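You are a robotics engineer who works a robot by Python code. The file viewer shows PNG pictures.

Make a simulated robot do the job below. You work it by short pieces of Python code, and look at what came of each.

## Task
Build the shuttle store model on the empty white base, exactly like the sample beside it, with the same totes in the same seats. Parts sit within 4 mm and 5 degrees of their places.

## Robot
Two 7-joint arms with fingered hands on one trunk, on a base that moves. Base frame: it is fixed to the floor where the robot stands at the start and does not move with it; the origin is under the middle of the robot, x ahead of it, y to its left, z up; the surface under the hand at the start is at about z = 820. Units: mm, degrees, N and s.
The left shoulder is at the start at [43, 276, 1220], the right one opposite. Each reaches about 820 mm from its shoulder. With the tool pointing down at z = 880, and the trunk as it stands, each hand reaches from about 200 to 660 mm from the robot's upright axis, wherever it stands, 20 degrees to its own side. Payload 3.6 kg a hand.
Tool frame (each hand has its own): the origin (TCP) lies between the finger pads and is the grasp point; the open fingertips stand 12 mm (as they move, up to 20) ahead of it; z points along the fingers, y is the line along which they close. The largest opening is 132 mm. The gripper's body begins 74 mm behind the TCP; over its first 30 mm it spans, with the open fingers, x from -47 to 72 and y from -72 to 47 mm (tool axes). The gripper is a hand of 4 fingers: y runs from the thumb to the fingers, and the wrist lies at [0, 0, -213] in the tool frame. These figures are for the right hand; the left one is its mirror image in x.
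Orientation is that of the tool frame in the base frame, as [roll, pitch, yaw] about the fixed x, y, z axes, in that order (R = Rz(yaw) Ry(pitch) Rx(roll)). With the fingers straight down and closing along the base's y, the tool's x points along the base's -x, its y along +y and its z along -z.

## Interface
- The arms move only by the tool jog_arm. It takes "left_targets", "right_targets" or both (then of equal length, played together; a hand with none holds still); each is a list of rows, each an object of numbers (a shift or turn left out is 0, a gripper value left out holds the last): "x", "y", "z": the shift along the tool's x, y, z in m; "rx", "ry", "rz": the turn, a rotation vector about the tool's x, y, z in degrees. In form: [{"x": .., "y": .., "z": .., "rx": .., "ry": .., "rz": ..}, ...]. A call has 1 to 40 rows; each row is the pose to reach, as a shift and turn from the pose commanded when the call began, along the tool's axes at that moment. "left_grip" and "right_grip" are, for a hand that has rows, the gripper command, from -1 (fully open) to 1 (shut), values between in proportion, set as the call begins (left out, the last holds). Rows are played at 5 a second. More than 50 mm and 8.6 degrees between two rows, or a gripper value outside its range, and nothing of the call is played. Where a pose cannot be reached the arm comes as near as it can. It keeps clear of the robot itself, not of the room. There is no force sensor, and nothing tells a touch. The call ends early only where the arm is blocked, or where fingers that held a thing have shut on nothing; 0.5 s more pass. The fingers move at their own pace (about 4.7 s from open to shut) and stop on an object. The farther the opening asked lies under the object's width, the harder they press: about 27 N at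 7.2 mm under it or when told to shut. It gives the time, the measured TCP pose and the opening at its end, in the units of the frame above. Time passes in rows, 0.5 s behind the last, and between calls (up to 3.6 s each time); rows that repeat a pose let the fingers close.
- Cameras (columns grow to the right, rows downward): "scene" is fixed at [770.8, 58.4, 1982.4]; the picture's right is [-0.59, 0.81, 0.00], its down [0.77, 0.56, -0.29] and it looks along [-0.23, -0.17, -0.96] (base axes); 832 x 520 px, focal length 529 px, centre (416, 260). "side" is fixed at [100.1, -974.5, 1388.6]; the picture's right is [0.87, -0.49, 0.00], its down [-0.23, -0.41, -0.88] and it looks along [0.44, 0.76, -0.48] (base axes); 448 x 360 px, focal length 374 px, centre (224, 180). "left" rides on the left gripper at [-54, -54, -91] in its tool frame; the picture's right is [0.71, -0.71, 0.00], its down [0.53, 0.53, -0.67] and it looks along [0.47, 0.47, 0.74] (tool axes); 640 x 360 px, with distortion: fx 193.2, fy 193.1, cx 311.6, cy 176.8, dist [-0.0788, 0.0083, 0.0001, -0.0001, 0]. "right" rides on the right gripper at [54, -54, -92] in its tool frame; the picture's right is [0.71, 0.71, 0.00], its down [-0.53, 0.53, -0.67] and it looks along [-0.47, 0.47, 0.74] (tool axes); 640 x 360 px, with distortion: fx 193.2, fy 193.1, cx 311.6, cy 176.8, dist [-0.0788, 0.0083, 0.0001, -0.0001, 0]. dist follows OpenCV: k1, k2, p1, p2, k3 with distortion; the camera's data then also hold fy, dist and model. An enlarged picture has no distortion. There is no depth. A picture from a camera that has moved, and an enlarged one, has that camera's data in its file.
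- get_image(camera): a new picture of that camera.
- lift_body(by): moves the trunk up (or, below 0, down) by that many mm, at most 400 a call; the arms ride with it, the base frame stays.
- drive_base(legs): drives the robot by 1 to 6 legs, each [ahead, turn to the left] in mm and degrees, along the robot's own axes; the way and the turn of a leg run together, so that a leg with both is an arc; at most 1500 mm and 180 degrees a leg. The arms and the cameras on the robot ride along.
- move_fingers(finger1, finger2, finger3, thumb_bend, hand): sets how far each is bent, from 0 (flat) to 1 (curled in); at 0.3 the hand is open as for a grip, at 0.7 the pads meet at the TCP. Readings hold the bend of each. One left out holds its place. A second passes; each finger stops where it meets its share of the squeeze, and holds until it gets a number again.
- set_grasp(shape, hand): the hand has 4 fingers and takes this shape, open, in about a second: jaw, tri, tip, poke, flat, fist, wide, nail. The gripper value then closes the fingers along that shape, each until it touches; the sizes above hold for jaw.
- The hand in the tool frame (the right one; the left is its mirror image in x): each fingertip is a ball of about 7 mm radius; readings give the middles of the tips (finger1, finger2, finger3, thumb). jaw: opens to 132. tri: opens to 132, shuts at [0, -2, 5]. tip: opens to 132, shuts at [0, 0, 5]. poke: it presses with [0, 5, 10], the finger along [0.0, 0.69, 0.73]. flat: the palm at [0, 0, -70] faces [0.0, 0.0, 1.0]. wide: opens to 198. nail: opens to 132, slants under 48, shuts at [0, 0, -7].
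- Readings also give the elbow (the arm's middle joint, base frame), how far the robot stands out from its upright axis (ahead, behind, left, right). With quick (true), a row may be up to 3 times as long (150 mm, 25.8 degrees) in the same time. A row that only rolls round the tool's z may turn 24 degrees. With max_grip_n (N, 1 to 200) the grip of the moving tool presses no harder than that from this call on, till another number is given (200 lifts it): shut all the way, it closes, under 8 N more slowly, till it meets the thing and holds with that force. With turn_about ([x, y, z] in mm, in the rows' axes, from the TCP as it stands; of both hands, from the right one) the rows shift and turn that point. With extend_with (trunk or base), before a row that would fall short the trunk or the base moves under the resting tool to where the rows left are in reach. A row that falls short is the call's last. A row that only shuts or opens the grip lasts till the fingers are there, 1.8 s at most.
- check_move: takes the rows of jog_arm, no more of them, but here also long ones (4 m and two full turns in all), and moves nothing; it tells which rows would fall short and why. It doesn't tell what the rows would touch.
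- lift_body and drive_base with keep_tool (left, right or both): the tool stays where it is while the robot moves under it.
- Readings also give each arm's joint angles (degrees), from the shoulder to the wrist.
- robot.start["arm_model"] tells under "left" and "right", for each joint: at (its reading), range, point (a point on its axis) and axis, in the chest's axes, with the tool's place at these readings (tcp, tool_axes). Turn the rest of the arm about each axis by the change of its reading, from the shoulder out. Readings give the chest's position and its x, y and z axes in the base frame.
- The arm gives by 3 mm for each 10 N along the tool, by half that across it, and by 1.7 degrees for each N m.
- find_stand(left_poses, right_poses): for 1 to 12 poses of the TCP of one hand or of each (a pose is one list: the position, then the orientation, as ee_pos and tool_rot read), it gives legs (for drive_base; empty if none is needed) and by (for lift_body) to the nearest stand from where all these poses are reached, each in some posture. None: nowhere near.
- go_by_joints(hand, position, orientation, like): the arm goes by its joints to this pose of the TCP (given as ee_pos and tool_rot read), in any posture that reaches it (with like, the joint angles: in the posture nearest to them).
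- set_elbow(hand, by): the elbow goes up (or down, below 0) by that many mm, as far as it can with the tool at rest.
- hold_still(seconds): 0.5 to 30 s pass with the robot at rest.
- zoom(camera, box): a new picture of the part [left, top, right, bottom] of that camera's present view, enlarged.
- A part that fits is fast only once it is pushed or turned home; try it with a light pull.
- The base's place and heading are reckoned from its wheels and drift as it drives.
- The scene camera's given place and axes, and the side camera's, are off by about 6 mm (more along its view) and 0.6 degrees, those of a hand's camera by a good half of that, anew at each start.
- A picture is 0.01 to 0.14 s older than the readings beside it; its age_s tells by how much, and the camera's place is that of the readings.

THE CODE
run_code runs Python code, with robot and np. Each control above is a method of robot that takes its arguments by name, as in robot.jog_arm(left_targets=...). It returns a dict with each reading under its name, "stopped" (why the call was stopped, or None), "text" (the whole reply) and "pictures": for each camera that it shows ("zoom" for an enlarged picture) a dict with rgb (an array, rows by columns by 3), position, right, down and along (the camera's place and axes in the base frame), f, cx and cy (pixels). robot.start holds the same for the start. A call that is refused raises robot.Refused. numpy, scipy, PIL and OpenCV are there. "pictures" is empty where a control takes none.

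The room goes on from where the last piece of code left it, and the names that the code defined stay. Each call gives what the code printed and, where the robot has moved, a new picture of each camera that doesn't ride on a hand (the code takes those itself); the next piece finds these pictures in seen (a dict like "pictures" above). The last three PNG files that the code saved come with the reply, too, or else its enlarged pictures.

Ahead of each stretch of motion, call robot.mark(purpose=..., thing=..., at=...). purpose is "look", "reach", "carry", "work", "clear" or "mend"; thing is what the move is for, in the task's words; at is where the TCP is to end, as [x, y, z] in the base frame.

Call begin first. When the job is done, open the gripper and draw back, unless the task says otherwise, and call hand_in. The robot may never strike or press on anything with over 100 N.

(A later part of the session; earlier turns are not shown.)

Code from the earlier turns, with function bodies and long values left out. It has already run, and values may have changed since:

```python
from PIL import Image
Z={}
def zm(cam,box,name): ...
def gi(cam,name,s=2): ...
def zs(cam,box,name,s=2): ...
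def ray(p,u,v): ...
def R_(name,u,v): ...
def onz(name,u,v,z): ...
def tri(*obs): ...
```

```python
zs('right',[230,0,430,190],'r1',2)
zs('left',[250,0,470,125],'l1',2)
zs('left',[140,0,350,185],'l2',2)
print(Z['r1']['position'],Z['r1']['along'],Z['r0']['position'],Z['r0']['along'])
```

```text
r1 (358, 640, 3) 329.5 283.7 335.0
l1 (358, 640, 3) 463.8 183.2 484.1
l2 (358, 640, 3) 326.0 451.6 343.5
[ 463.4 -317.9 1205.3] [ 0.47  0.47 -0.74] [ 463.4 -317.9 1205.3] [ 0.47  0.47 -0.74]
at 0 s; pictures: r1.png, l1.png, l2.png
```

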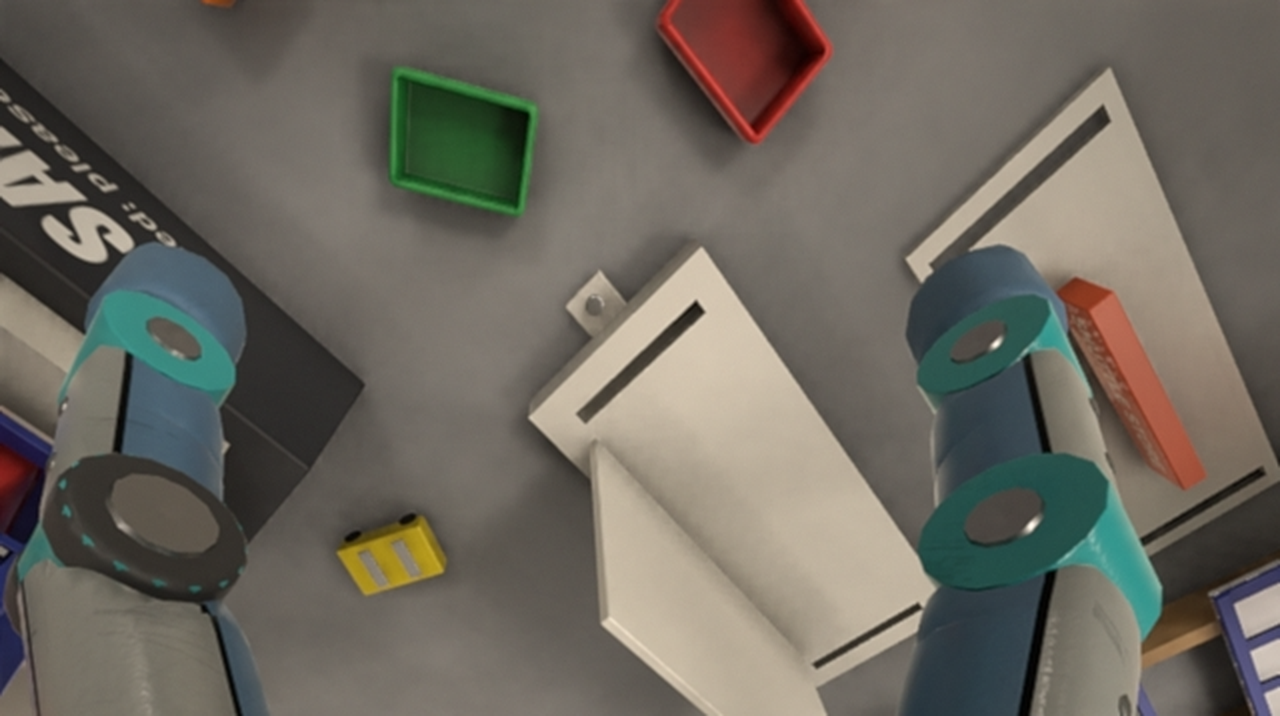

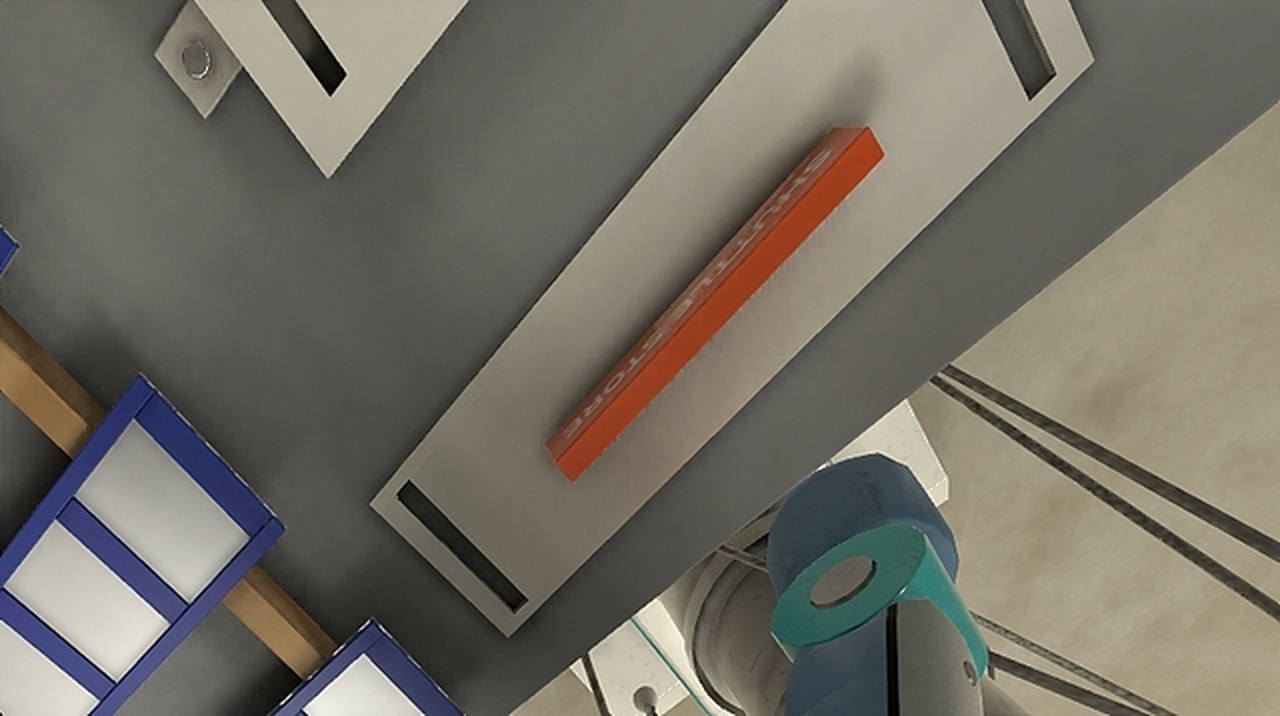

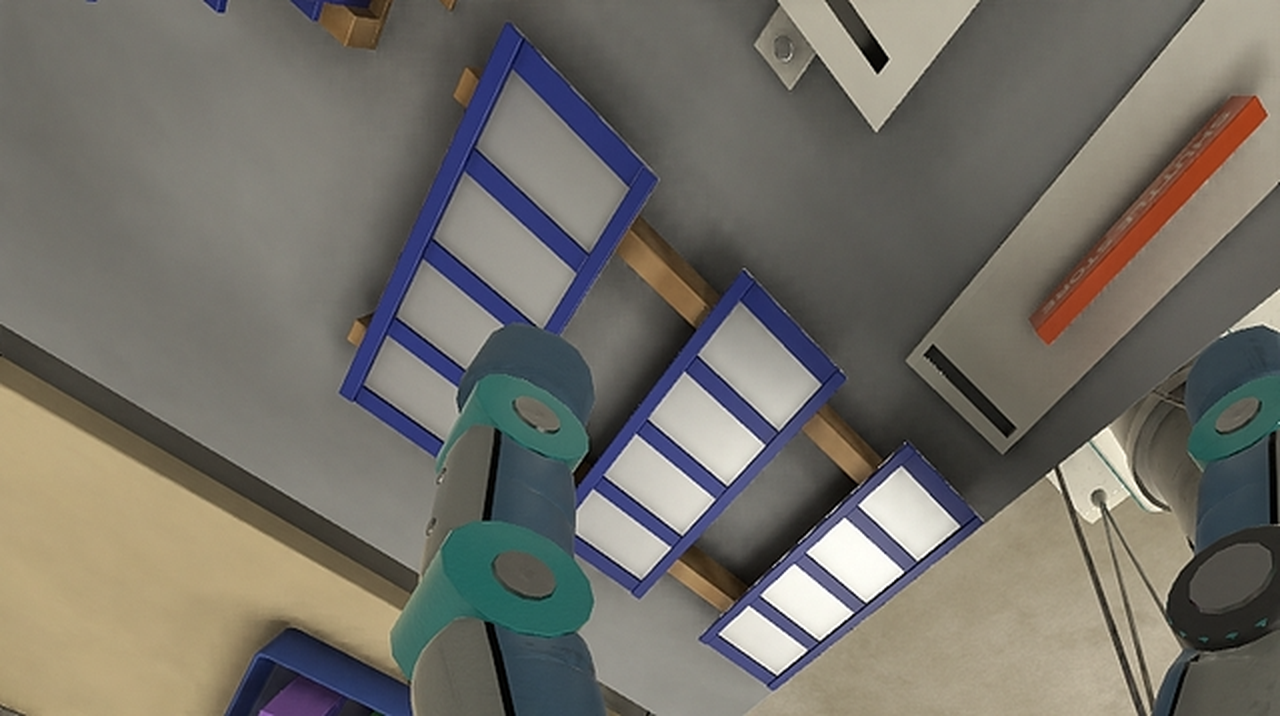

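```python
from scipy.spatial.transform import Rotation as Rot
from scipy.optimize import least_squares
import cv2
for n in Z:
    p=Z[n]; pos=np.array(p['position'])
    p['cam']='scene' if pos[2]>1900 else 'side' if pos[1]<-900 else 'left' if pos[1]>0 else 'right'
    p['pose']=0
def zs(cam,box,name,s=2,save=True,pose=None):
    r=robot.zoom(camera=cam,box=[float(b) for b in box])
    p=r['pictures']['zoom']; Z[name]=p; p['cam']=cam; p['s']=s; p['pose']=POSE if pose is None else pose
    if save:
        im=Image.fromarray(p['rgb']); im=im.resize((int(im.width*s),int(im.height*s)),Image.LANCZOS); im.save(name+'.png')
    return p
POSE=0
P={};PR={}
for c,(a,b) in dict(scene=(6,.6),side=(6,.6),left=(3,.33),right=(3,.33)).items():
    for i in range(6):
        P[f'{c}{i}']=0.;PR[f'{c}{i}']=(0,(a*(1.5 if i==2 else 1)) if i<3 else b)
def camT(p,P):
    c=p['cam']; R=np.stack([p['right'],p['down'],p['along']],1)
    t=np.array([P[f'{c}{i}'] for i in range(3)]); r=np.array([P[f'{c}{i}'] for i in range(3,6)])
    k=f"{c}_{p['pose']}_"
    if k+'0' in P:
        t=t+np.array([P[k+str(i)] for i in range(3)]); r=r+np.array([P[k+str(i)] for i in range(3,6)])
    return np.array(p['position'])+R@t, R@Rot.from_rotvec(np.radians(r)).as_matrix()
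def proj(p,X,P):
    o,R=camT(p,P); q=(np.atleast_2d(X)-o)@R
    return np.stack([p['cx']+p['f']*q[:,0]/q[:,2],p['cy']+p['f']*q[:,1]/q[:,2]],1)
def R_(name,u,v):
    p=Z[name]; s=p.get('s',1); o,R=camT(p,P); d=R@np.array([(u/s-p['cx'])/p['f'],(v/s-p['cy'])/p['f'],1]); return o,d/np.linalg.norm(d)
def W(P,o,loc):
    a=np.radians(P[o+'_a']); c,s=np.cos(a),np.sin(a); loc=np.asarray(loc,float)
    return np.stack([P[o+'_x']+c*loc[...,0]-s*loc[...,1],P[o+'_y']+s*loc[...,0]+c*loc[...,1],P.get(o+'_z',P['zt'])+loc[...,2]],-1)
P.update(zt=820,base_x=526,base_y=-93,base_a=-1,bL=145,bW=57,bH=24,sY=125,sL=42,sW=5.5,sX=0,wX0=42,wX1=47,wL=112,wH=185,
 roof_x=360,roof_y=-20,roof_a=3,rL=140,rW=48,rH=5,rsL=42,rsW=6.5,gL=60,gW=6,gH=35,
 d1_x=330,d1_y=250,d1_a=0,d2_x=470,d2_y=250,d2_a=0,d3_x=600,d3_y=250,d3_a=0,dL=118,dW=40,dZ=35,
 smp_x=708,smp_y=-485,smp_a=-1,smp_z=930,smH=208)
PR['zt']=(820,3)
CC={}
def E(expr):
    if expr not in CC: CC[expr]=compile(expr,'e','eval')
    return CC[expr]
def PT(P,o,expr): return W(P,o,eval(E(expr),{},P))
OBS=[]
def ob(o,expr,*obs):
    for n,u,v in obs: OBS.append((o,expr,n,u,v))
ob('base','-bW,-bL,bH',('s4',278,66),('a5',434,642),('r1',703,248))
ob('base','-bW,bL,bH',('s4',642,330),('a5',168,344),('l1',329,178))
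ob('base','bW,-bL,bH',('s4',167,201),('a5',690,567),('r1',530,418))
ob('base','bW,bL,bH',('s4',535,476))
ob('base','-bW,-bL,0',('a5',435,696))
ob('base','sX-sL,-sY-sW,bH',('s4',285,97),('a5',447,613),('r1',697,300))
ob('base','sX-sL,-sY+sW,bH',('s4',294,103),('a5',441,602),('r1',706,312))
ob('base','sX+sL,-sY-sW,bH',('a5',629,561),('r1',576,413))
ob('base','sX+sL,-sY+sW,bH',('r1',586,424))
ob('base','sX-sL,sY+sW,bH',('s4',608,334),('a5',210,350),('l1',331,97))
ob('base','sX-sL,sY-sW,bH',('s4',597,326),('a5',215,357),('l1',347,76))
ob('base','sX+sL,sY+sW,bH',('s4',534,435),('a5',365,314))
ob('base','sX+sL,sY-sW,bH',('s4',522,427),('a5',371,320))
ob('base','wX1,-wL,wH',('s4',201,133),('a5',620,171),('r1',601,623))
ob('base','wX0,-wL,wH',('s4',205,128),('a5',612,174),('r1',608,617))
ob('base','wX1,wL,wH',('s4',527,376))
ob('base','wX0,wL,wH',('s4',532,371))
ob('base','wX0,-wL,bH',('a5',611,539))
ob('base','wX1,wL,bH',('s4',505,423))
ob('roof','-rW,-rL,rH',('b2',325,52),('r1',1111,68),('l1',1095,61))
ob('roof','rW,-rL,rH',('b2',175,275),('r1',906,259),('a5',190,637))
ob('roof','rW,rL,rH',('b2',929,726),('l1',370,504))
ob('roof','-rW,rL,rH',('l1',508,637),('s2',109,202))
ob('roof','-rsL,-sY-rsW,rH',('b2',341,82),('r1',1104,104),('l1',1056,76))
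ob('roof','-rsL,-sY+rsW,rH',('b2',365,96),('r1',1111,122),('l1',1030,100))
ob('roof','rsL,-sY-rsW,rH',('b2',212,276))
ob('roof','rsL,-sY+rsW,rH',('b2',237,291))
ob('roof','rsL,sY+rsW,rH',('b2',910,693),('l1',396,496))
ob('roof','rsL,sY-rsW,rH',('b2',883,678),('l1',410,480))
ob('roof','-rsL,sY+rsW,rH',('l1',515,613))
ob('roof','-rsL,sY-rsW,rH',('l1',528,600),('b2',1005,472))
ob('roof','-gW,-gL,gH',('b2',453,224),('l1',885,153),('r1',1113,291))
ob('roof','-gW,gL,gH',('b2',835,447),('l1',574,481),('r1',1206,478))
ob('roof','gW,gL,gH',('b2',819,473),('l1',556,463),('r1',1186,490))
ob('roof','gW,gL,rH',('b2',798,505),('l1',545,444))
ob('d1','-dW,-dL,dZ',('s6',415,18),('l2',984,520))
ob('d1','dW,-dL,dZ',('s6',367,84),('l2',907,441))
ob('d1','dW,dL,dZ',('s6',593,241),('l2',699,639))
ob('d1','-dW,dL,dZ',('s6',638,172),('l2',772,690))
ob('d2','-dW,-dL,dZ',('s6',335,131),('l2',846,378))
ob('d2','dW,-dL,dZ',('s6',286,199),('l2',745,268))
ob('d2','dW,dL,dZ',('s6',516,366),('l2',639,598))
ob('d2','-dW,dL,dZ',('s6',563,293))
ob('d3','-dW,-dL,dZ',('s6',251,249),('l2',658,180),('a5',220,226))
ob('d3','dW,-dL,dZ',('s6',200,322),('l2',510,22),('a5',363,191))
ob('d3','dW,dL,dZ',('s6',434,498),('l2',339,394))
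ob('d3','-dW,dL,dZ',('s6',483,421))
ob('smp','-rW,rL,smH',('a6',628,118),('a1',148,222))
ob('smp','rW,rL,smH',('a6',342,432))
ob('smp','-rW,-rL,smH',('s3',257,49),('a3',495,263))
ob('smp','rW,-rL,smH',('s3',163,138),('a3',870,156))
ob('smp','-bW-sX,bL,bH',('a6',850,348),('a2',31,404))
ob('smp','bW-sX,bL,bH',('a6',564,677))
ob('smp','-bW-sX,-bL,bH',('a4',349,564))
ob('smp','bW-sX,-bL,bH',('a4',731,405))
ob('smp','-bW-sX,-bL,0',('a4',326,667))
ob('smp','bW-sX,bL,0',('a6',590,699))
def solve(free,resfun,verbose=True,loss='soft_l1'):
    x0=np.array([P[k] for k in free],float)
    def f(x):
        Q=dict(P);Q.update(zip(free,x))
        r=resfun(Q); r=np.sign(r)*np.sqrt(2*4*(np.sqrt(1+r*r/4)-1)) if loss else r
        return np.concatenate([r,[(Q[k]-PR[k][0])/PR[k][1] if k in PR else (Q[k]-x0[i])/50 for i,k in enumerate(free)]])
    s=least_squares(f,x0,method='lm',diff_step=None,max_nfev=25*len(free))
    P.update(zip(free,s.x))
    sd=np.sqrt(np.diag(np.linalg.pinv(s.jac.T@s.jac)))
    if verbose: print(' '.join(f'{k}={P[k]:.2f}({e:.2f})' for k,e in zip(free,sd)))
    return s
def ptres(Q):
    r=[]
    for o,e,n,u,v in OBS:
        p=Z[n];s=p.get('s',1); r+=list((proj(p,PT(Q,o,e),Q)[0]-[u/s,v/s])/0.7)
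    return np.array(r)
s=solve(list(P),ptres)
r=ptres(P).reshape(-1,2)*.7
print(np.sqrt((r**2).mean()))
for o,e in zip(OBS,r):
    if np.abs(e).max()>1.2: print(o,e)
```

```text
scene0=5.41(2.62) scene1=-3.51(2.50) scene2=7.85(4.93) scene3=0.09(0.07) scene4=0.62(0.08) scene5=0.01(0.17) side0=0.34(3.40) side1=-1.70(2.32) side2=-5.68(5.15) side3=0.02(0.07) side4=0.08(0.16) side5=0.18(0.11) left0=-1.39(2.30) left1=-1.01(2.25) left2=-7.76(2.20) left3=-0.09(0.17) left4=-0.02(0.17) left5=-0.19(0.16) right0=1.21(2.16) right1=-0.67(1.98) right2=1.10(2.46) right3=-0.27(0.21) right4=-0.13(0.17) right5=-0.12(0.15) zt=818.83(2.35) base_x=522.07(2.24) base_y=-86.57(2.18) base_a=-1.36(0.18) bL=145.16(0.72) bW=57.53(0.30) bH=25.63(0.37) sY=125.33(0.62) sL=40.26(0.24) sW=3.99(0.14) sX=-2.68(0.19) wX0=39.07(0.40) wX1=42.60(0.39) wL=111.92(0.58) wH=189.17(1.05) roof_x=336.70(2.40) roof_y=-12.33(2.28) roof_a=3.38(0.18) rL=140.33(0.70) rW=46.90(0.25) rH=4.50(0.59) rsL=40.64(0.23) rsW=4.64(0.11) gL=69.75(0.37) gW=5.17(0.16) gH=36.87(0.74) d1_x=307.91(2.83) d1_y=279.15(3.08) d1_a=-1.31(0.23) d2_x=442.43(2.67) d2_y=276.12(3.03) d2_a=-1.16(0.23) d3_x=577.83(2.69) d3_y=272.90(3.05) d3_a=-1.38(0.21) dL=120.08(0.63) dW=39.64(0.25) dZ=36.39(0.82) smp_x=700.13(2.54) smp_y=-482.22(2.82) smp_a=-1.36(0.18) smp_z=928.35(2.10) smH=209.86(1.09)
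3.788208594385398
('base', 'sX-sL,-sY-sW,bH', 'a5', 447, 613) [ 1.22 -0.37]
('base', 'wX1,wL,bH', 's4', 505, 423) [0.37 1.25]
('d1', '-dW,-dL,dZ', 's6', 415, 18) [-1.99  0.48]
('d2', 'dW,dL,dZ', 'l2', 639, 598) [-46.95 -31.88]
('d3', '-dW,-dL,dZ', 'a5', 220, 226) [ 0.44 -1.44]
at 0 s; pictures: none, as the robot has not moved
```

```python
OBS[:]=[o if o[2:]!=('l2',639,598) else ('d2','-dW,dL,dZ','l2',639,598) for o in OBS]
s=solve(list(P),ptres)
r=ptres(P).reshape(-1,2)*.7
print(np.sqrt((r**2).mean()))
zs('scene',[420,392,530,479],'c1',1.5)
zs('side',[190,88,265,148],'c2',2.5)
zs('side',[75,128,150,188],'c3',2.5)
```

```text
scene0=5.62(2.62) scene1=-3.17(2.50) scene2=7.52(4.93) scene3=0.10(0.07) scene4=0.62(0.08) scene5=0.02(0.17) side0=0.15(3.40) side1=-1.52(2.32) side2=-5.88(5.14) side3=0.03(0.07) side4=0.09(0.16) side5=0.18(0.11) left0=-1.27(2.30) left1=-0.68(2.25) left2=-7.60(2.19) left3=-0.08(0.17) left4=-0.03(0.17) left5=-0.25(0.16) right0=1.36(2.16) right1=-0.65(1.98) right2=1.17(2.46) right3=-0.27(0.21) right4=-0.14(0.17) right5=-0.11(0.15) zt=818.69(2.35) base_x=522.06(2.24) base_y=-86.34(2.18) base_a=-1.37(0.18) bL=145.22(0.72) bW=57.56(0.30) bH=25.63(0.37) sY=125.38(0.62) sL=40.29(0.24) sW=3.99(0.14) sX=-2.67(0.19) wX0=39.10(0.40) wX1=42.64(0.39) wL=111.96(0.58) wH=189.22(1.05) roof_x=336.65(2.40) roof_y=-12.06(2.28) roof_a=3.37(0.18) rL=140.40(0.70) rW=46.92(0.25) rH=4.48(0.59) rsL=40.65(0.23) rsW=4.63(0.11) gL=69.77(0.37) gW=5.17(0.16) gH=36.86(0.74) d1_x=307.94(2.83) d1_y=279.49(3.08) d1_a=-1.33(0.23) d2_x=442.96(2.66) d2_y=276.40(3.03) d2_a=-1.39(0.22) d3_x=577.86(2.69) d3_y=273.25(3.04) d3_a=-1.40(0.21) dL=120.07(0.62) dW=39.69(0.25) dZ=36.59(0.82) smp_x=700.11(2.54) smp_y=-482.19(2.82) smp_a=-1.37(0.18) smp_z=928.25(2.10) smH=209.91(1.09)
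0.4643816901346964
at 0 s; pictures: c1.png, c2.png, c3.png
```

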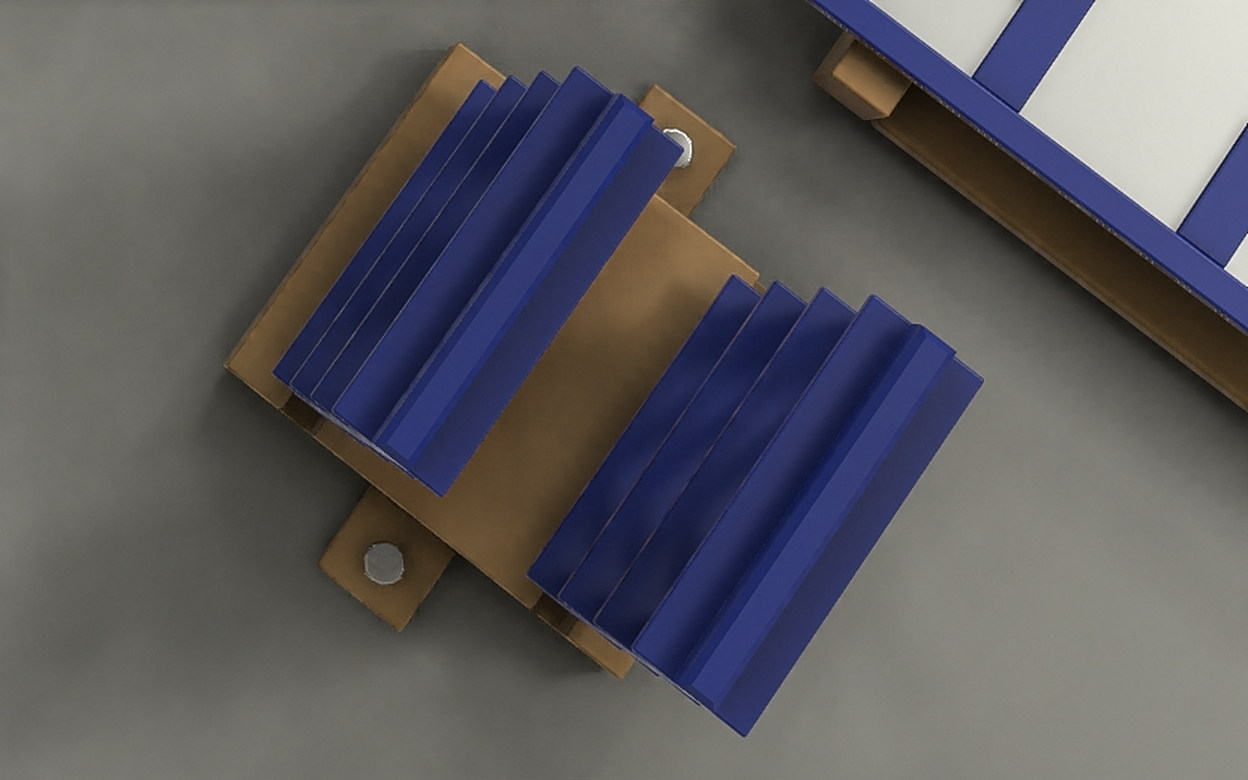

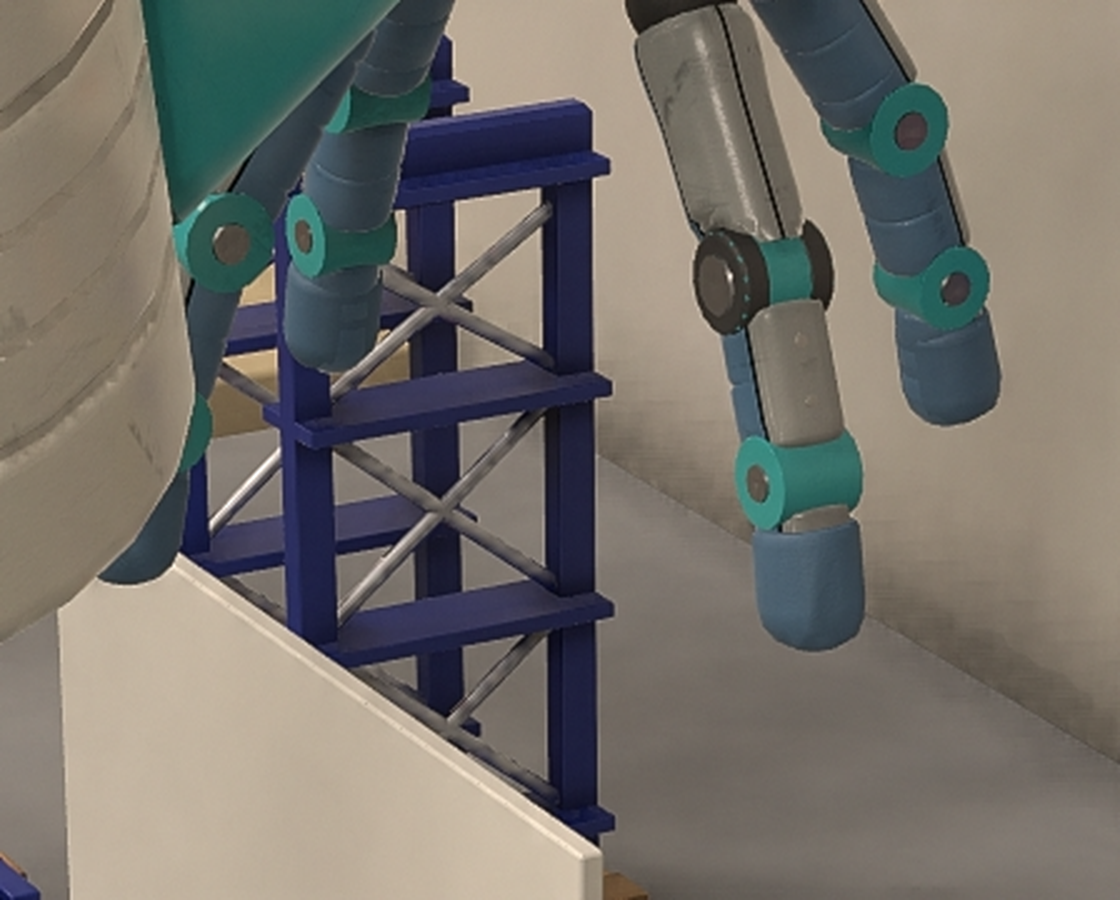

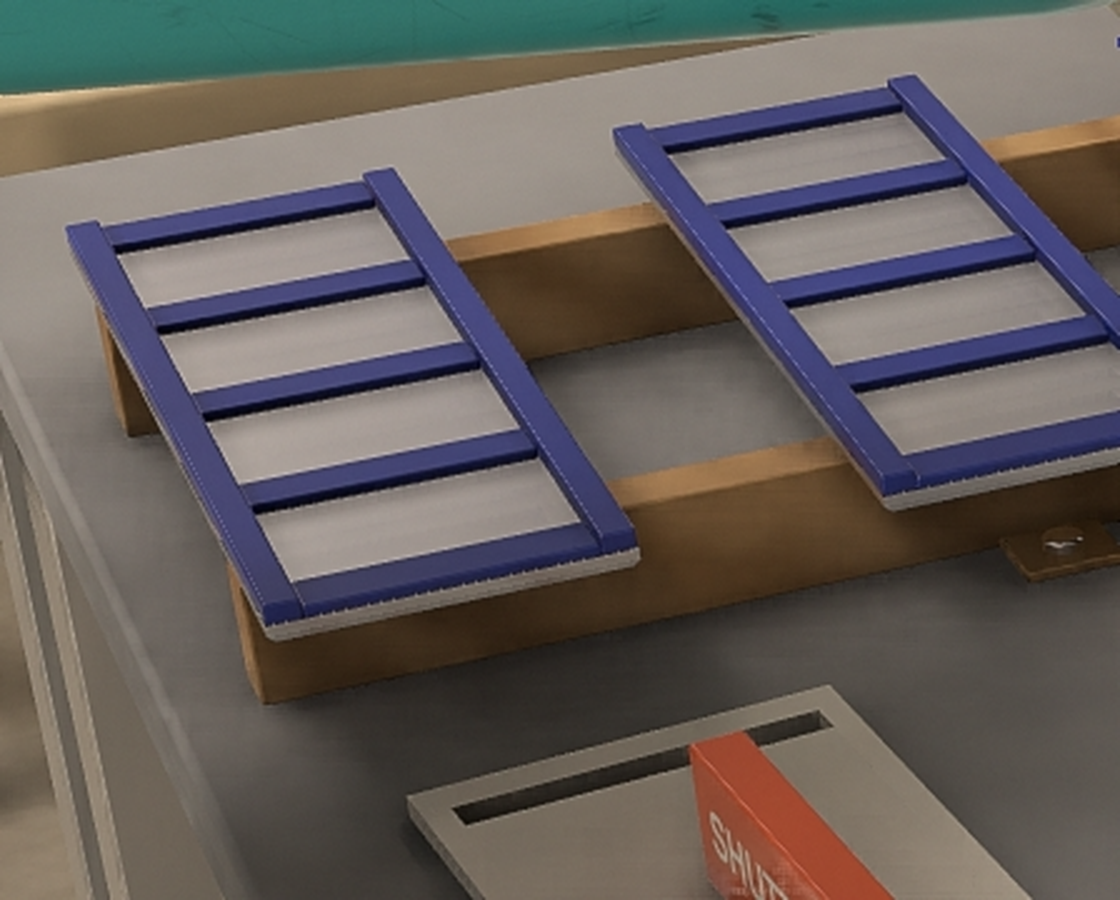

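```python
zs('scene',[260,275,380,362],'c4',1.5)
zs('right',[0,20,170,280],'c5',2)
zs('right',[215,110,320,175],'c6',2)
```

```text
at 0 s; pictures: c4.png, c5.png, c6.png
```

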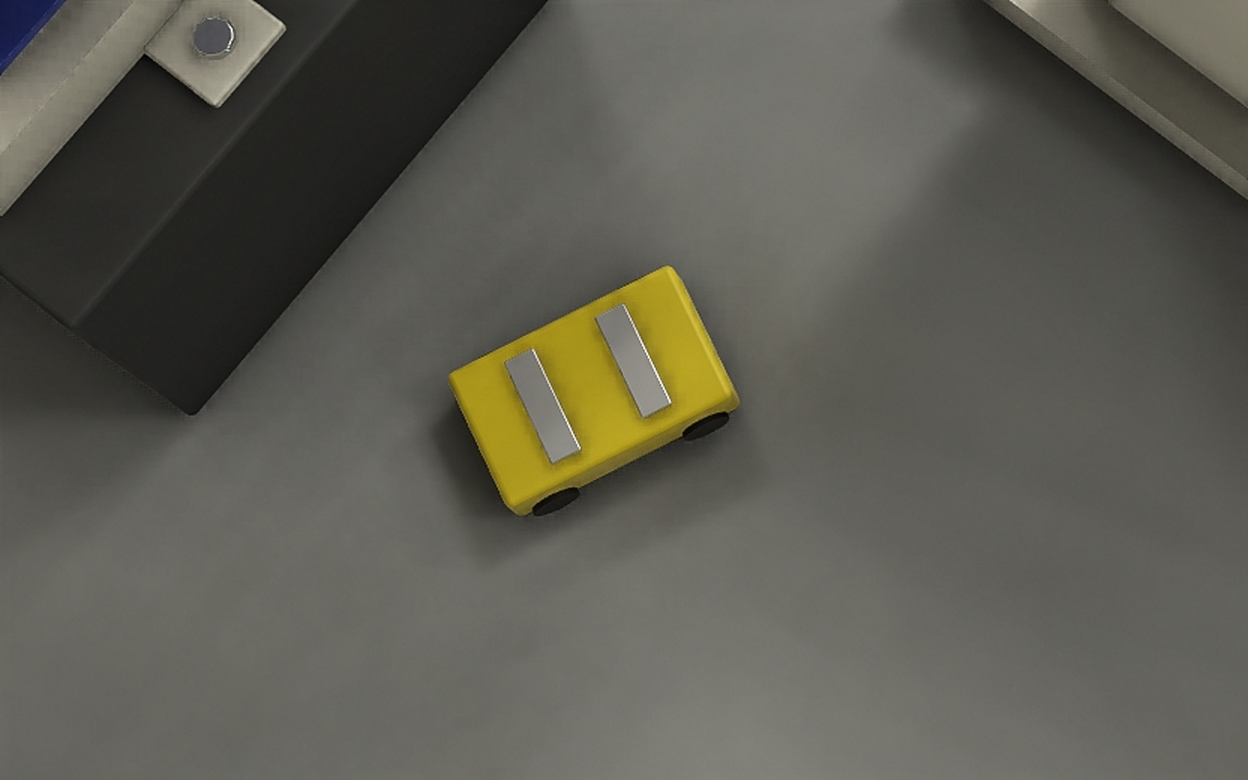

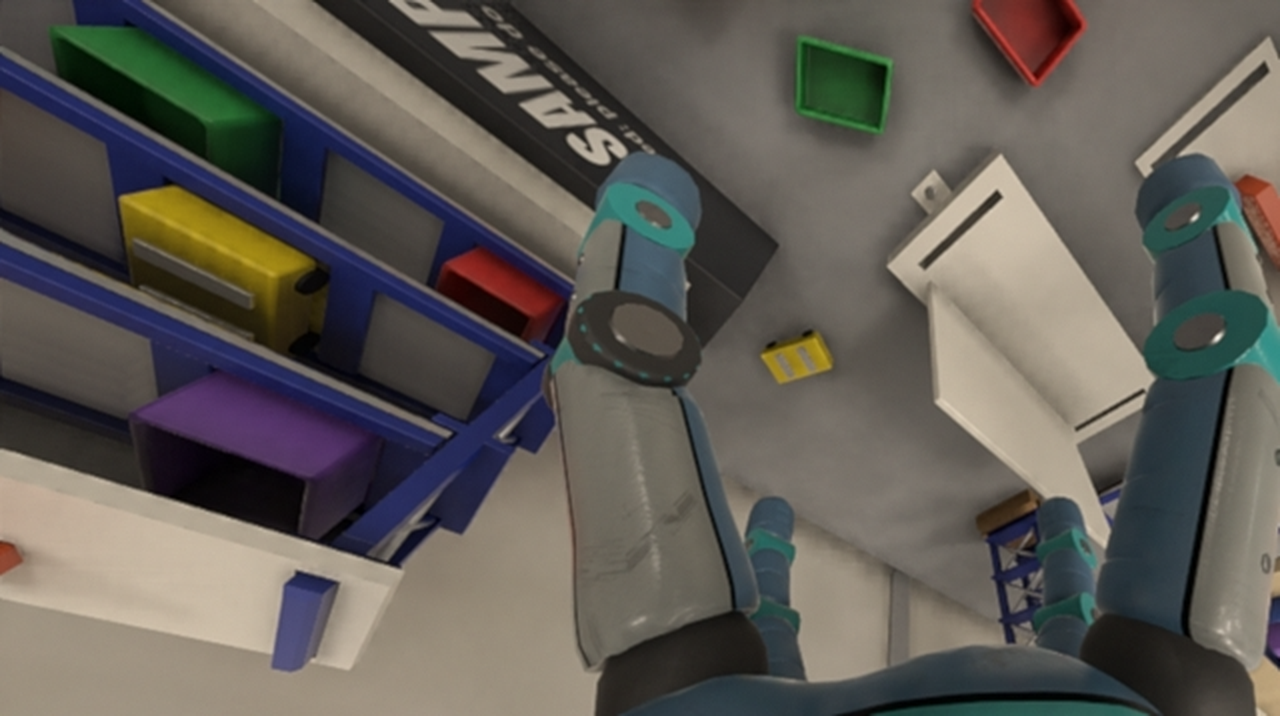

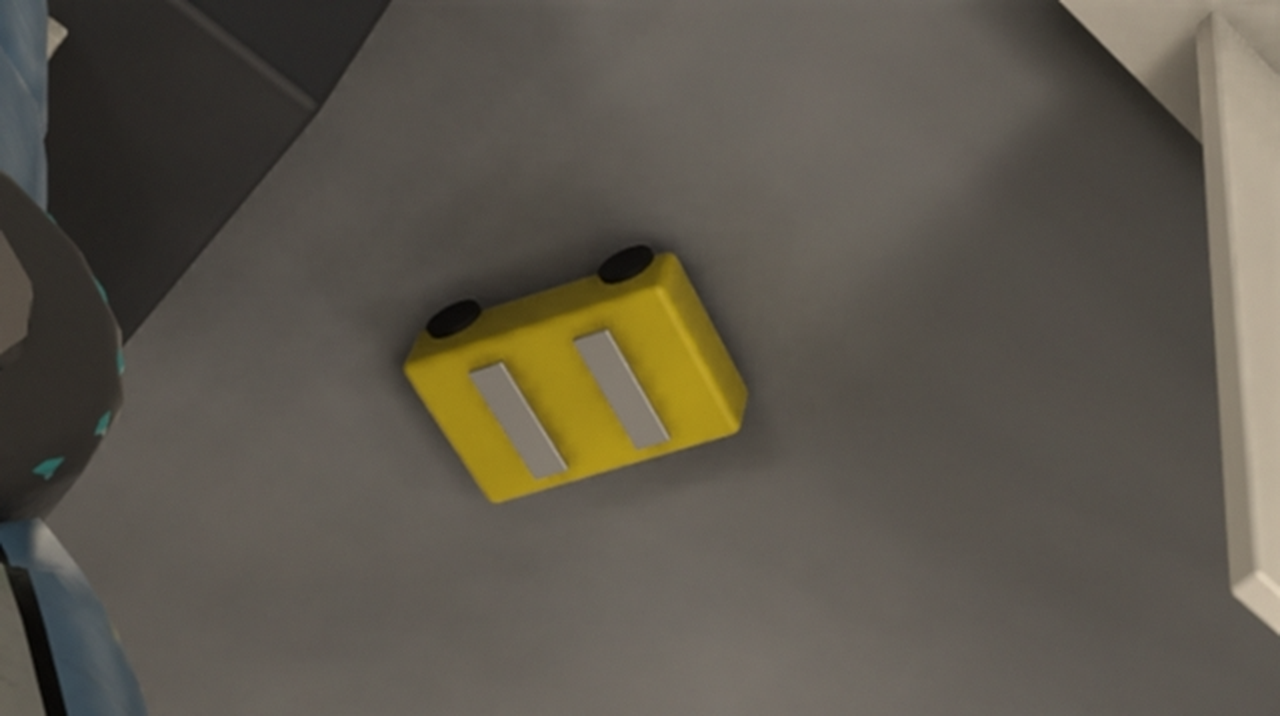

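```python
P.update(fL=39.5,lW=15,l1=42,l2=97,l3=152,l4=205,lt=3,fT=4,fH=218,fA_x=735,fA_y=160,fA_a=-1.4,fA_z=820,fB_x=735,fB_y=230,fB_a=-1.4,fB_z=820,
  dT=7,tL=30,tW=19,tH=26,stY=22,stX=33,stP=57,dF=3.5,shH=20,shA=12,shB=3,shC=13,smdX=0)
ob('fA','-fL,-lW,l4',('c1',577,66))
ob('fA','-fL,lW,l4',('c1',685,148))
ob('fA','fL,lW,l4',('c1',443,497))
ob('fA','fL,-lW,l4',('c1',332,412),('c2',610,161))
ob('fA','-fL,-lW,l3',('c1',542,70),('c2',313,431))
ob('fA','-fL,lW,l3',('c2',263,406))
ob('fA','fL,-lW,l3',('c1',310,398),('c2',612,383))
ob('fA','fL,-lW,l3-lt',('c2',612,395))
ob('fA','-fL,-lW,l2',('c1',511,75))
ob('fA','fL,-lW,l2',('c1',290,385),('c2',614,604))
ob('fA','-fL,-lW,l1',('c1',482,79))
ob('fA','fL,-lW,l1',('c1',272,373),('c2',615,818))
ob('fB','-fL,-lW,l4',('c1',873,294))
ob('fB','-fL,lW,l4',('c1',985,378))
ob('fB','fL,lW,l4',('c1',745,738))
ob('fB','fL,-lW,l4',('c1',631,649),('c2',469,89))
ob('fB','-fL,-lW,l3',('c1',821,287))
ob('fB','fL,-lW,l3',('c1',593,621))
ob('fB','-fL,-lW,l2',('c1',776,280))
ob('fB','fL,-lW,l2',('c1',558,597))
ob('fB','-fL,-lW,l1',('c1',734,274))
ob('fB','fL,-lW,l1',('c1',526,574),('c2',481,724))
ob('smp','-fL,-sY-lW,l3',('a3',436,567))
ob('smp','-fL,-sY-lW,l3-lt',('a3',433,585))
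ob('smp','fL,-sY-lW,l3',('a3',744,468))
ob('smp','-fL,-sY+lW,l3',('a3',310,509))
ob('smp','-fL,-sY-lW,l2',('a4',447,223))
ob('smp','fL,-sY-lW,l2',('a4',720,125))
ob('smp','-fL,-sY-lW,l1',('a4',388,459))
ob('smp','fL,-sY-lW,l1',('a4',655,353))
ob('smp','-fL,sY+lW,l3',('a1',157,487),('a6',671,224))
ob('smp','-fL,sY+lW,l2',('a2',133,115),('a6',730,298))
ob('smp','-fL,sY+lW,l1',('a2',111,339),('a6',783,363))
ob('smp','fL,sY+lW,l1',('a6',579,591))
ob('smp','-fL,-sY-fT,bH',('a4',339,500))
ob('smp','-fL,-sY+fT,bH',('a4',306,479))
ob('smp','-fL,sY+fT,bH',('a2',128,419))
ob('smp','-fL,sY-fT,bH',('a2',150,432))
ob('smp','smdX-dW,-dL,l3+dT',('a3',358,483))
ob('smp','smdX-dW,-dL,l2+dT',('a4',379,146))
ob('smp','smdX-dW,-dL,l1+dT',('a4',324,379))
ob('smp','smdX-dW,dL,l3+dT',('a1',217,477))
ob('smp','smdX-dW,dL,l2+dT',('a2',190,108))
ob('smp','smdX-dW,dL,l1+dT',('a2',166,337))
ob('d1','-dW,dL,dZ',('c3',67,226));ob('d1','dW,dL,dZ',('c3',394,167));ob('d1','dW,-dL,dZ',('c3',636,531));ob('d1','-dW,-dL,dZ',('c3',265,610))
ob('d2','-dW,dL,dZ',('c3',613,128));ob('d2','dW,dL,dZ',('c3',915,74));ob('d2','-dW,-dL,dZ',('c3',884,480))
ob('roof','-rW,rL,rH',('c3',407,795));ob('roof','rW,rL,rH',('c3',830,685));ob('roof','-gW,gL,gH',('c3',690,744));ob('roof','gW,gL,gH',('c3',743,731))
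OBS[:]=[o for o in OBS if o[2:]!=('s6',415,18)]
s=solve(list(P),ptres)
r=ptres(P).reshape(-1,2)*.7
print(np.sqrt((r**2).mean()))
for o,e in zip(OBS,r):
    if np.abs(e).max()>1.5: print(o,e)
def L(o,X):
    a=np.radians(P[o+'_a']); c,s=np.cos(a),np.sin(a); d=np.asarray(X)-[P[o+'_x'],P[o+'_y'],P.get(o+'_z',P['zt'])]
    return np.array([c*d[0]+s*d[1],-s*d[0]+c*d[1],d[2]])
print('orange',[tri(('b1',*a),('b3',*b)) for a,b in [((400,406),(574,331)),((329,476),(659,303)),((434,570),(583,222)),((507,498),(501,246))]])
print('black',[tri(('b1',*a),('b3',*b)) for a,b in [((218,212),(712,542)),((123,323),(838,474)),((200,375),(765,411)),((296,262),(641,473))]])
print('green',[tri(('b1',*a),('b3',*b),('r1',*c)) for a,b,c in [((774,592),(353,91),(540,104)),((769,690),(313,131),(524,216))]])
print('shuttle',[tri(('c4',*a),('c6',*b)) for a,b in [((505,362),(470,372)),((534,348),(502,362)),((552,464),(535,480)),((581,450),(567,468)),((595,318),(574,340)),((625,304),(608,329)),((643,418),(638,449)),((672,403),(669,438))]])
```

```text
scene0=-1.32(2.55) scene1=-8.81(2.37) scene2=7.54(4.91) scene3=-0.29(0.05) scene4=1.01(0.06) scene5=-0.16(0.17) side0=-0.19(3.36) side1=-2.71(2.13) side2=-6.68(5.12) side3=-0.01(0.04) side4=0.08(0.16) side5=0.12(0.09) left0=-1.57(2.29) left1=-0.38(2.25) left2=-7.39(2.18) left3=-0.19(0.17) left4=-0.14(0.16) left5=-0.47(0.15) right0=2.47(2.15) right1=0.63(1.97) right2=2.83(2.45) right3=-0.30(0.20) right4=-0.17(0.17) right5=-0.18(0.15) zt=817.57(2.34) base_x=522.74(2.20) base_y=-84.19(2.17) base_a=-1.28(0.18) bL=145.58(0.72) bW=57.53(0.30) bH=25.83(0.36) sY=125.38(0.62) sL=40.33(0.24) sW=4.01(0.14) sX=-2.53(0.14) wX0=39.21(0.37) wX1=42.60(0.36) wL=111.86(0.59) wH=190.24(1.06) roof_x=337.22(2.36) roof_y=-9.71(2.26) roof_a=3.59(0.18) rL=140.23(0.69) rW=47.01(0.25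) rH=4.78(0.46) rsL=40.69(0.23) rsW=4.60(0.11) gL=69.84(0.37) gW=5.33(0.14) gH=36.67(0.50) d1_x=307.83(2.77) d1_y=282.01(3.05) d1_a=-1.28(0.19) d2_x=443.24(2.63) d2_y=279.12(3.01) d2_a=-1.31(0.20) d3_x=578.07(2.67) d3_y=276.17(3.02) d3_a=-1.30(0.21) dL=120.36(0.60) dW=39.80(0.23) dZ=38.49(0.49) smp_x=701.95(2.53) smp_y=-480.26(2.80) smp_a=-1.31(0.18) smp_z=927.62(2.08) smH=210.81(1.09) fL=39.99(0.20) lW=13.45(0.09) l1=41.55(0.42) l2=97.00(0.59) l3=152.17(0.82) l4=207.98(1.17) lt=2.96(0.26) fT=4.10(0.18) fH=218.00(50.00) fA_x=716.01(2.64) fA_y=135.83(2.69) fA_a=-1.21(0.21) fA_z=817.53(2.38) fB_x=717.61(2.74) fB_y=206.16(2.88) fB_a=-1.20(0.21) fB_z=816.70(2.42) dT=8.38(0.19) tL=30.00(50.00) tW=19.00(50.00) tH=26.00(50.00) stY=22.00(50.00) stX=33.00(50.00) stP=57.00(50.00) dF=3.50(50.00) shH=20.00(50.00) shA=12.00(50.00) shB=3.00(50.00) shC=13.00(50.00) smdX=-0.00(0.24)
1.1157309959972106
('base', 'bW,-bL,bH', 's4', 167, 201) [ 0.34 -2.22]
('base', 'sX-sL,-sY-sW,bH', 'a5', 447, 613) [ 1.55 -0.45]
('base', 'wX1,-wL,wH', 's4', 201, 133) [2.26 1.02]
('base', 'wX0,-wL,wH', 's4', 205, 128) [2.11 1.39]
('base', 'wX1,wL,wH', 's4', 527, 376) [2.98 1.16]
('base', 'wX0,wL,wH', 's4', 532, 371) [1.7  1.16]
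('roof', 'gW,gL,gH', 'b2', 819, 473) [-0.25  2.17]
('d1', '-dW,dL,dZ', 's6', 638, 172) [-1.58  0.22]
('d3', '-dW,-dL,dZ', 'a5', 220, 226) [ 0.21 -3.07]
('smp', '-rW,rL,smH', 'a6', 628, 118) [1.56 1.03]
('smp', 'rW,rL,smH', 'a6', 342, 432) [0.02 2.89]
('smp', '-rW,-rL,smH', 's3', 257, 49) [-1.98 -1.86]
('smp', 'rW,-rL,smH', 's3', 163, 138) [-2.08 -0.17]
('smp', 'rW,-rL,smH', 'a3', 870, 156) [-1.95  0.33]
('fA', '-fL,-lW,l4', 'c1', 577, 66) [-3.58 -3.16]
('fA', 'fL,-lW,l4', 'c1', 332, 412) [-2.57 -3.49]
('fA', 'fL,-lW,l4', 'c2', 610, 161) [ 2.39 -2.97]
('fA', '-fL,-lW,l3', 'c2', 313, 431) [0.29 2.6 ]
('fA', '-fL,-lW,l2', 'c1', 511, 75) [1.53 1.3 ]
('fA', 'fL,-lW,l2', 'c1', 290, 385) [2.91 0.9 ]
('fA', '-fL,-lW,l1', 'c1', 482, 79) [4.29 3.08]
('fA', 'fL,-lW,l1', 'c1', 272, 373) [5.34 3.12]
('fA', 'fL,-lW,l1', 'c2', 615, 818) [-1.79 -0.82]
('fB', '-fL,-lW,l4', 'c1', 873, 294) [-3.46 -2.55]
('fB', 'fL,-lW,l4', 'c1', 631, 649) [-2.11 -3.  ]
('fB', 'fL,-lW,l4', 'c2', 469, 89) [ 1.8  -1.58]
('fB', 'fL,-lW,l2', 'c1', 558, 597) [2.54 1.06]
('fB', '-fL,-lW,l1', 'c1', 734, 274) [3.83 3.11]
('fB', 'fL,-lW,l1', 'c1', 526, 574) [5.22 3.41]
('fB', 'fL,-lW,l1', 'c2', 481, 724) [-1.96  0.77]
('smp', '-fL,-sY+lW,l3', 'a3', 310, 509) [-0.57 -1.68]
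('smp', '-fL,sY+lW,l2', 'a6', 730, 298) [-0.15 -1.82]
('smp', '-fL,sY+lW,l1', 'a6', 783, 363) [-1.13 -2.26]
orange [(array([ 504.9, -480.7,  840.1]), [0.1, 0.1]), (array([ 544.1, -484.1,  840.2]), [0.5, 0.5]), (array([ 549.6, -426.6,  839.7]), [0.0, 0.0]), (array([ 510. , -422.8,  840.1]), [0.1, 0.1])]
black [(array([ 482.6, -592.6,  838.8]), [0.2, 0.2]), (array([ 541.9, -590.6,  839.9]), [0.5, 0.5]), (array([ 540.9, -552.1,  839.4]), [0.4, 0.4]), (array([ 481.3, -553.9,  838.8]), [0.1, 0.1])]
green [(array([ 486.9, -316. ,  860.1]), [6.3, 12.6, 8.9]), (array([ 506.4, -293.9,  822.6]), [5.1, 11.5, 8.2])]
shuttle [(array([ 721.5, -247.4,  838.8]), [0.5, 0.5]), (array([ 714.7, -244. ,  838.8]), [0.6, 0.6]), (array([ 734.2, -222.6,  839.4]), [0.6, 0.6]), (array([ 727.4, -219.3,  838.4]), [0.6, 0.6]), (array([ 700.2, -236.7,  838.5]), [0.4, 0.4]), (array([ 693.3, -233.2,  838.2]), [0.5, 0.5]), (array([ 712.5, -211.8,  838.9]), [0.4, 0.4]), (array([ 705.6, -208.7,  838.7]), [0.5, 0.5])]
at 0 s; pictures: none, as the robot has not moved
```

```python
def RT(P,o):
    R=Rot.from_euler('xyz',[P.get(o+'_r',0),P.get(o+'_p',0),P[o+'_a']],degrees=True).as_matrix()
    return R,np.array([P[o+'_x'],P[o+'_y'],P.get(o+'_z',P['zt'])])
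def W(P,o,loc):
    R,t=RT(P,o); return np.asarray(loc,float)@R.T+t
def L(o,X):
    R,t=RT(P,o); return (np.asarray(X)-t)@R
P.update(fA_r=0,fB_r=0,lW4=13)
OBS[:]=[(o[0],o[1].replace('lW,l4','lW4,l4'))+o[2:] for o in OBS]
skip='fH tL tW tH stY stX stP dF shH shA shB shC'.split()
s=solve([k for k in P if k not in skip],ptres)
r=ptres(P).reshape(-1,2)*.7
print(np.sqrt((r**2).mean()))
for o,e in zip(OBS,r):
    if np.abs(e).max()>1.3: print(o,e)
zs('left',[60,0,200,50],'c7',2)
zs('right',[310,195,416,275],'c8',2)
zs('side',[200,118,275,178],'c9',2.5)
```

```text
scene0=5.47(2.54) scene1=-2.10(2.34) scene2=7.51(4.91) scene3=0.14(0.04) scene4=0.62(0.06) scene5=-0.01(0.17) side0=-0.83(3.36) side1=-1.67(2.12) side2=-6.47(5.12) side3=0.01(0.04) side4=0.14(0.16) side5=0.12(0.09) left0=-0.77(2.28) left1=-0.63(2.24) left2=-7.99(2.18) left3=-0.09(0.17) left4=-0.09(0.16) left5=-0.30(0.15) right0=1.35(2.15) right1=-0.26(1.97) right2=1.69(2.45) right3=-0.18(0.20) right4=-0.14(0.17) right5=-0.15(0.15) zt=818.44(2.34) base_x=522.12(2.19) base_y=-86.29(2.16) base_a=-1.36(0.18) bL=145.27(0.72) bW=57.52(0.30) bH=25.61(0.37) sY=125.38(0.62) sL=40.28(0.24) sW=3.99(0.14) sX=-2.59(0.14) wX0=39.22(0.34) wX1=42.76(0.34) wL=111.93(0.57) wH=189.30(1.05) roof_x=336.72(2.35) roof_y=-12.15(2.26) roof_a=3.39(0.18) rL=140.41(0.69) rW=46.98(0.25) rH=4.58(0.46) rsL=40.65(0.23) rsW=4.63(0.11) gL=69.82(0.37) gW=5.31(0.14) gH=36.41(0.50) d1_x=308.15(2.76) d1_y=279.13(3.04) d1_a=-1.38(0.19) d2_x=443.28(2.62) d2_y=276.17(3.00) d2_a=-1.40(0.20) d3_x=577.93(2.66) d3_y=272.97(3.01) d3_a=-1.41(0.21) dL=120.01(0.60) dW=39.71(0.22) dZ=38.06(0.50) smp_x=700.78(2.53) smp_y=-481.62(2.80) smp_a=-1.40(0.18) smp_z=928.17(2.07) smH=210.22(1.09) fL=39.97(0.20) lW=13.08(0.11) l1=41.37(0.43) l2=96.65(0.60) l3=151.53(0.82) l4=204.77(1.11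) lt=3.03(0.26) fT=4.10(0.18) fA_x=715.49(2.63) fA_y=129.83(2.69) fA_a=-1.31(0.20) fA_z=818.32(2.37) fB_x=717.14(2.73) fB_y=199.80(2.88) fB_a=-1.35(0.20) fB_z=818.33(2.40) dT=8.33(0.19) smdX=-0.05(0.23) fA_r=-1.70(0.09) fB_r=-1.70(0.09) lW4=12.95(0.10)
0.5281982968371269
('base', 'sX-sL,-sY-sW,bH', 'a5', 447, 613) [ 1.38 -0.39]
('base', 'wX1,wL,bH', 's4', 505, 423) [0.28 1.32]
('roof', 'gW,gL,gH', 'b2', 819, 473) [-0.62  1.71]
('d3', '-dW,-dL,dZ', 'a5', 220, 226) [ 0.34 -2.92]
('smp', '-bW-sX,bL,bH', 'a6', 850, 348) [0.97 1.95]
('smp', '-bW-sX,-bL,0', 'a4', 326, 667) [-1.31 -1.06]
('fA', '-fL,-lW,l3', 'c2', 313, 431) [-0.49  1.63]
('smp', '-fL,sY+lW,l2', 'a6', 730, 298) [-0.55 -1.99]
('smp', '-fL,sY+lW,l1', 'a6', 783, 363) [-0.75 -1.64]
at 0 s; pictures: c7.png, c8.png, c9.png
```

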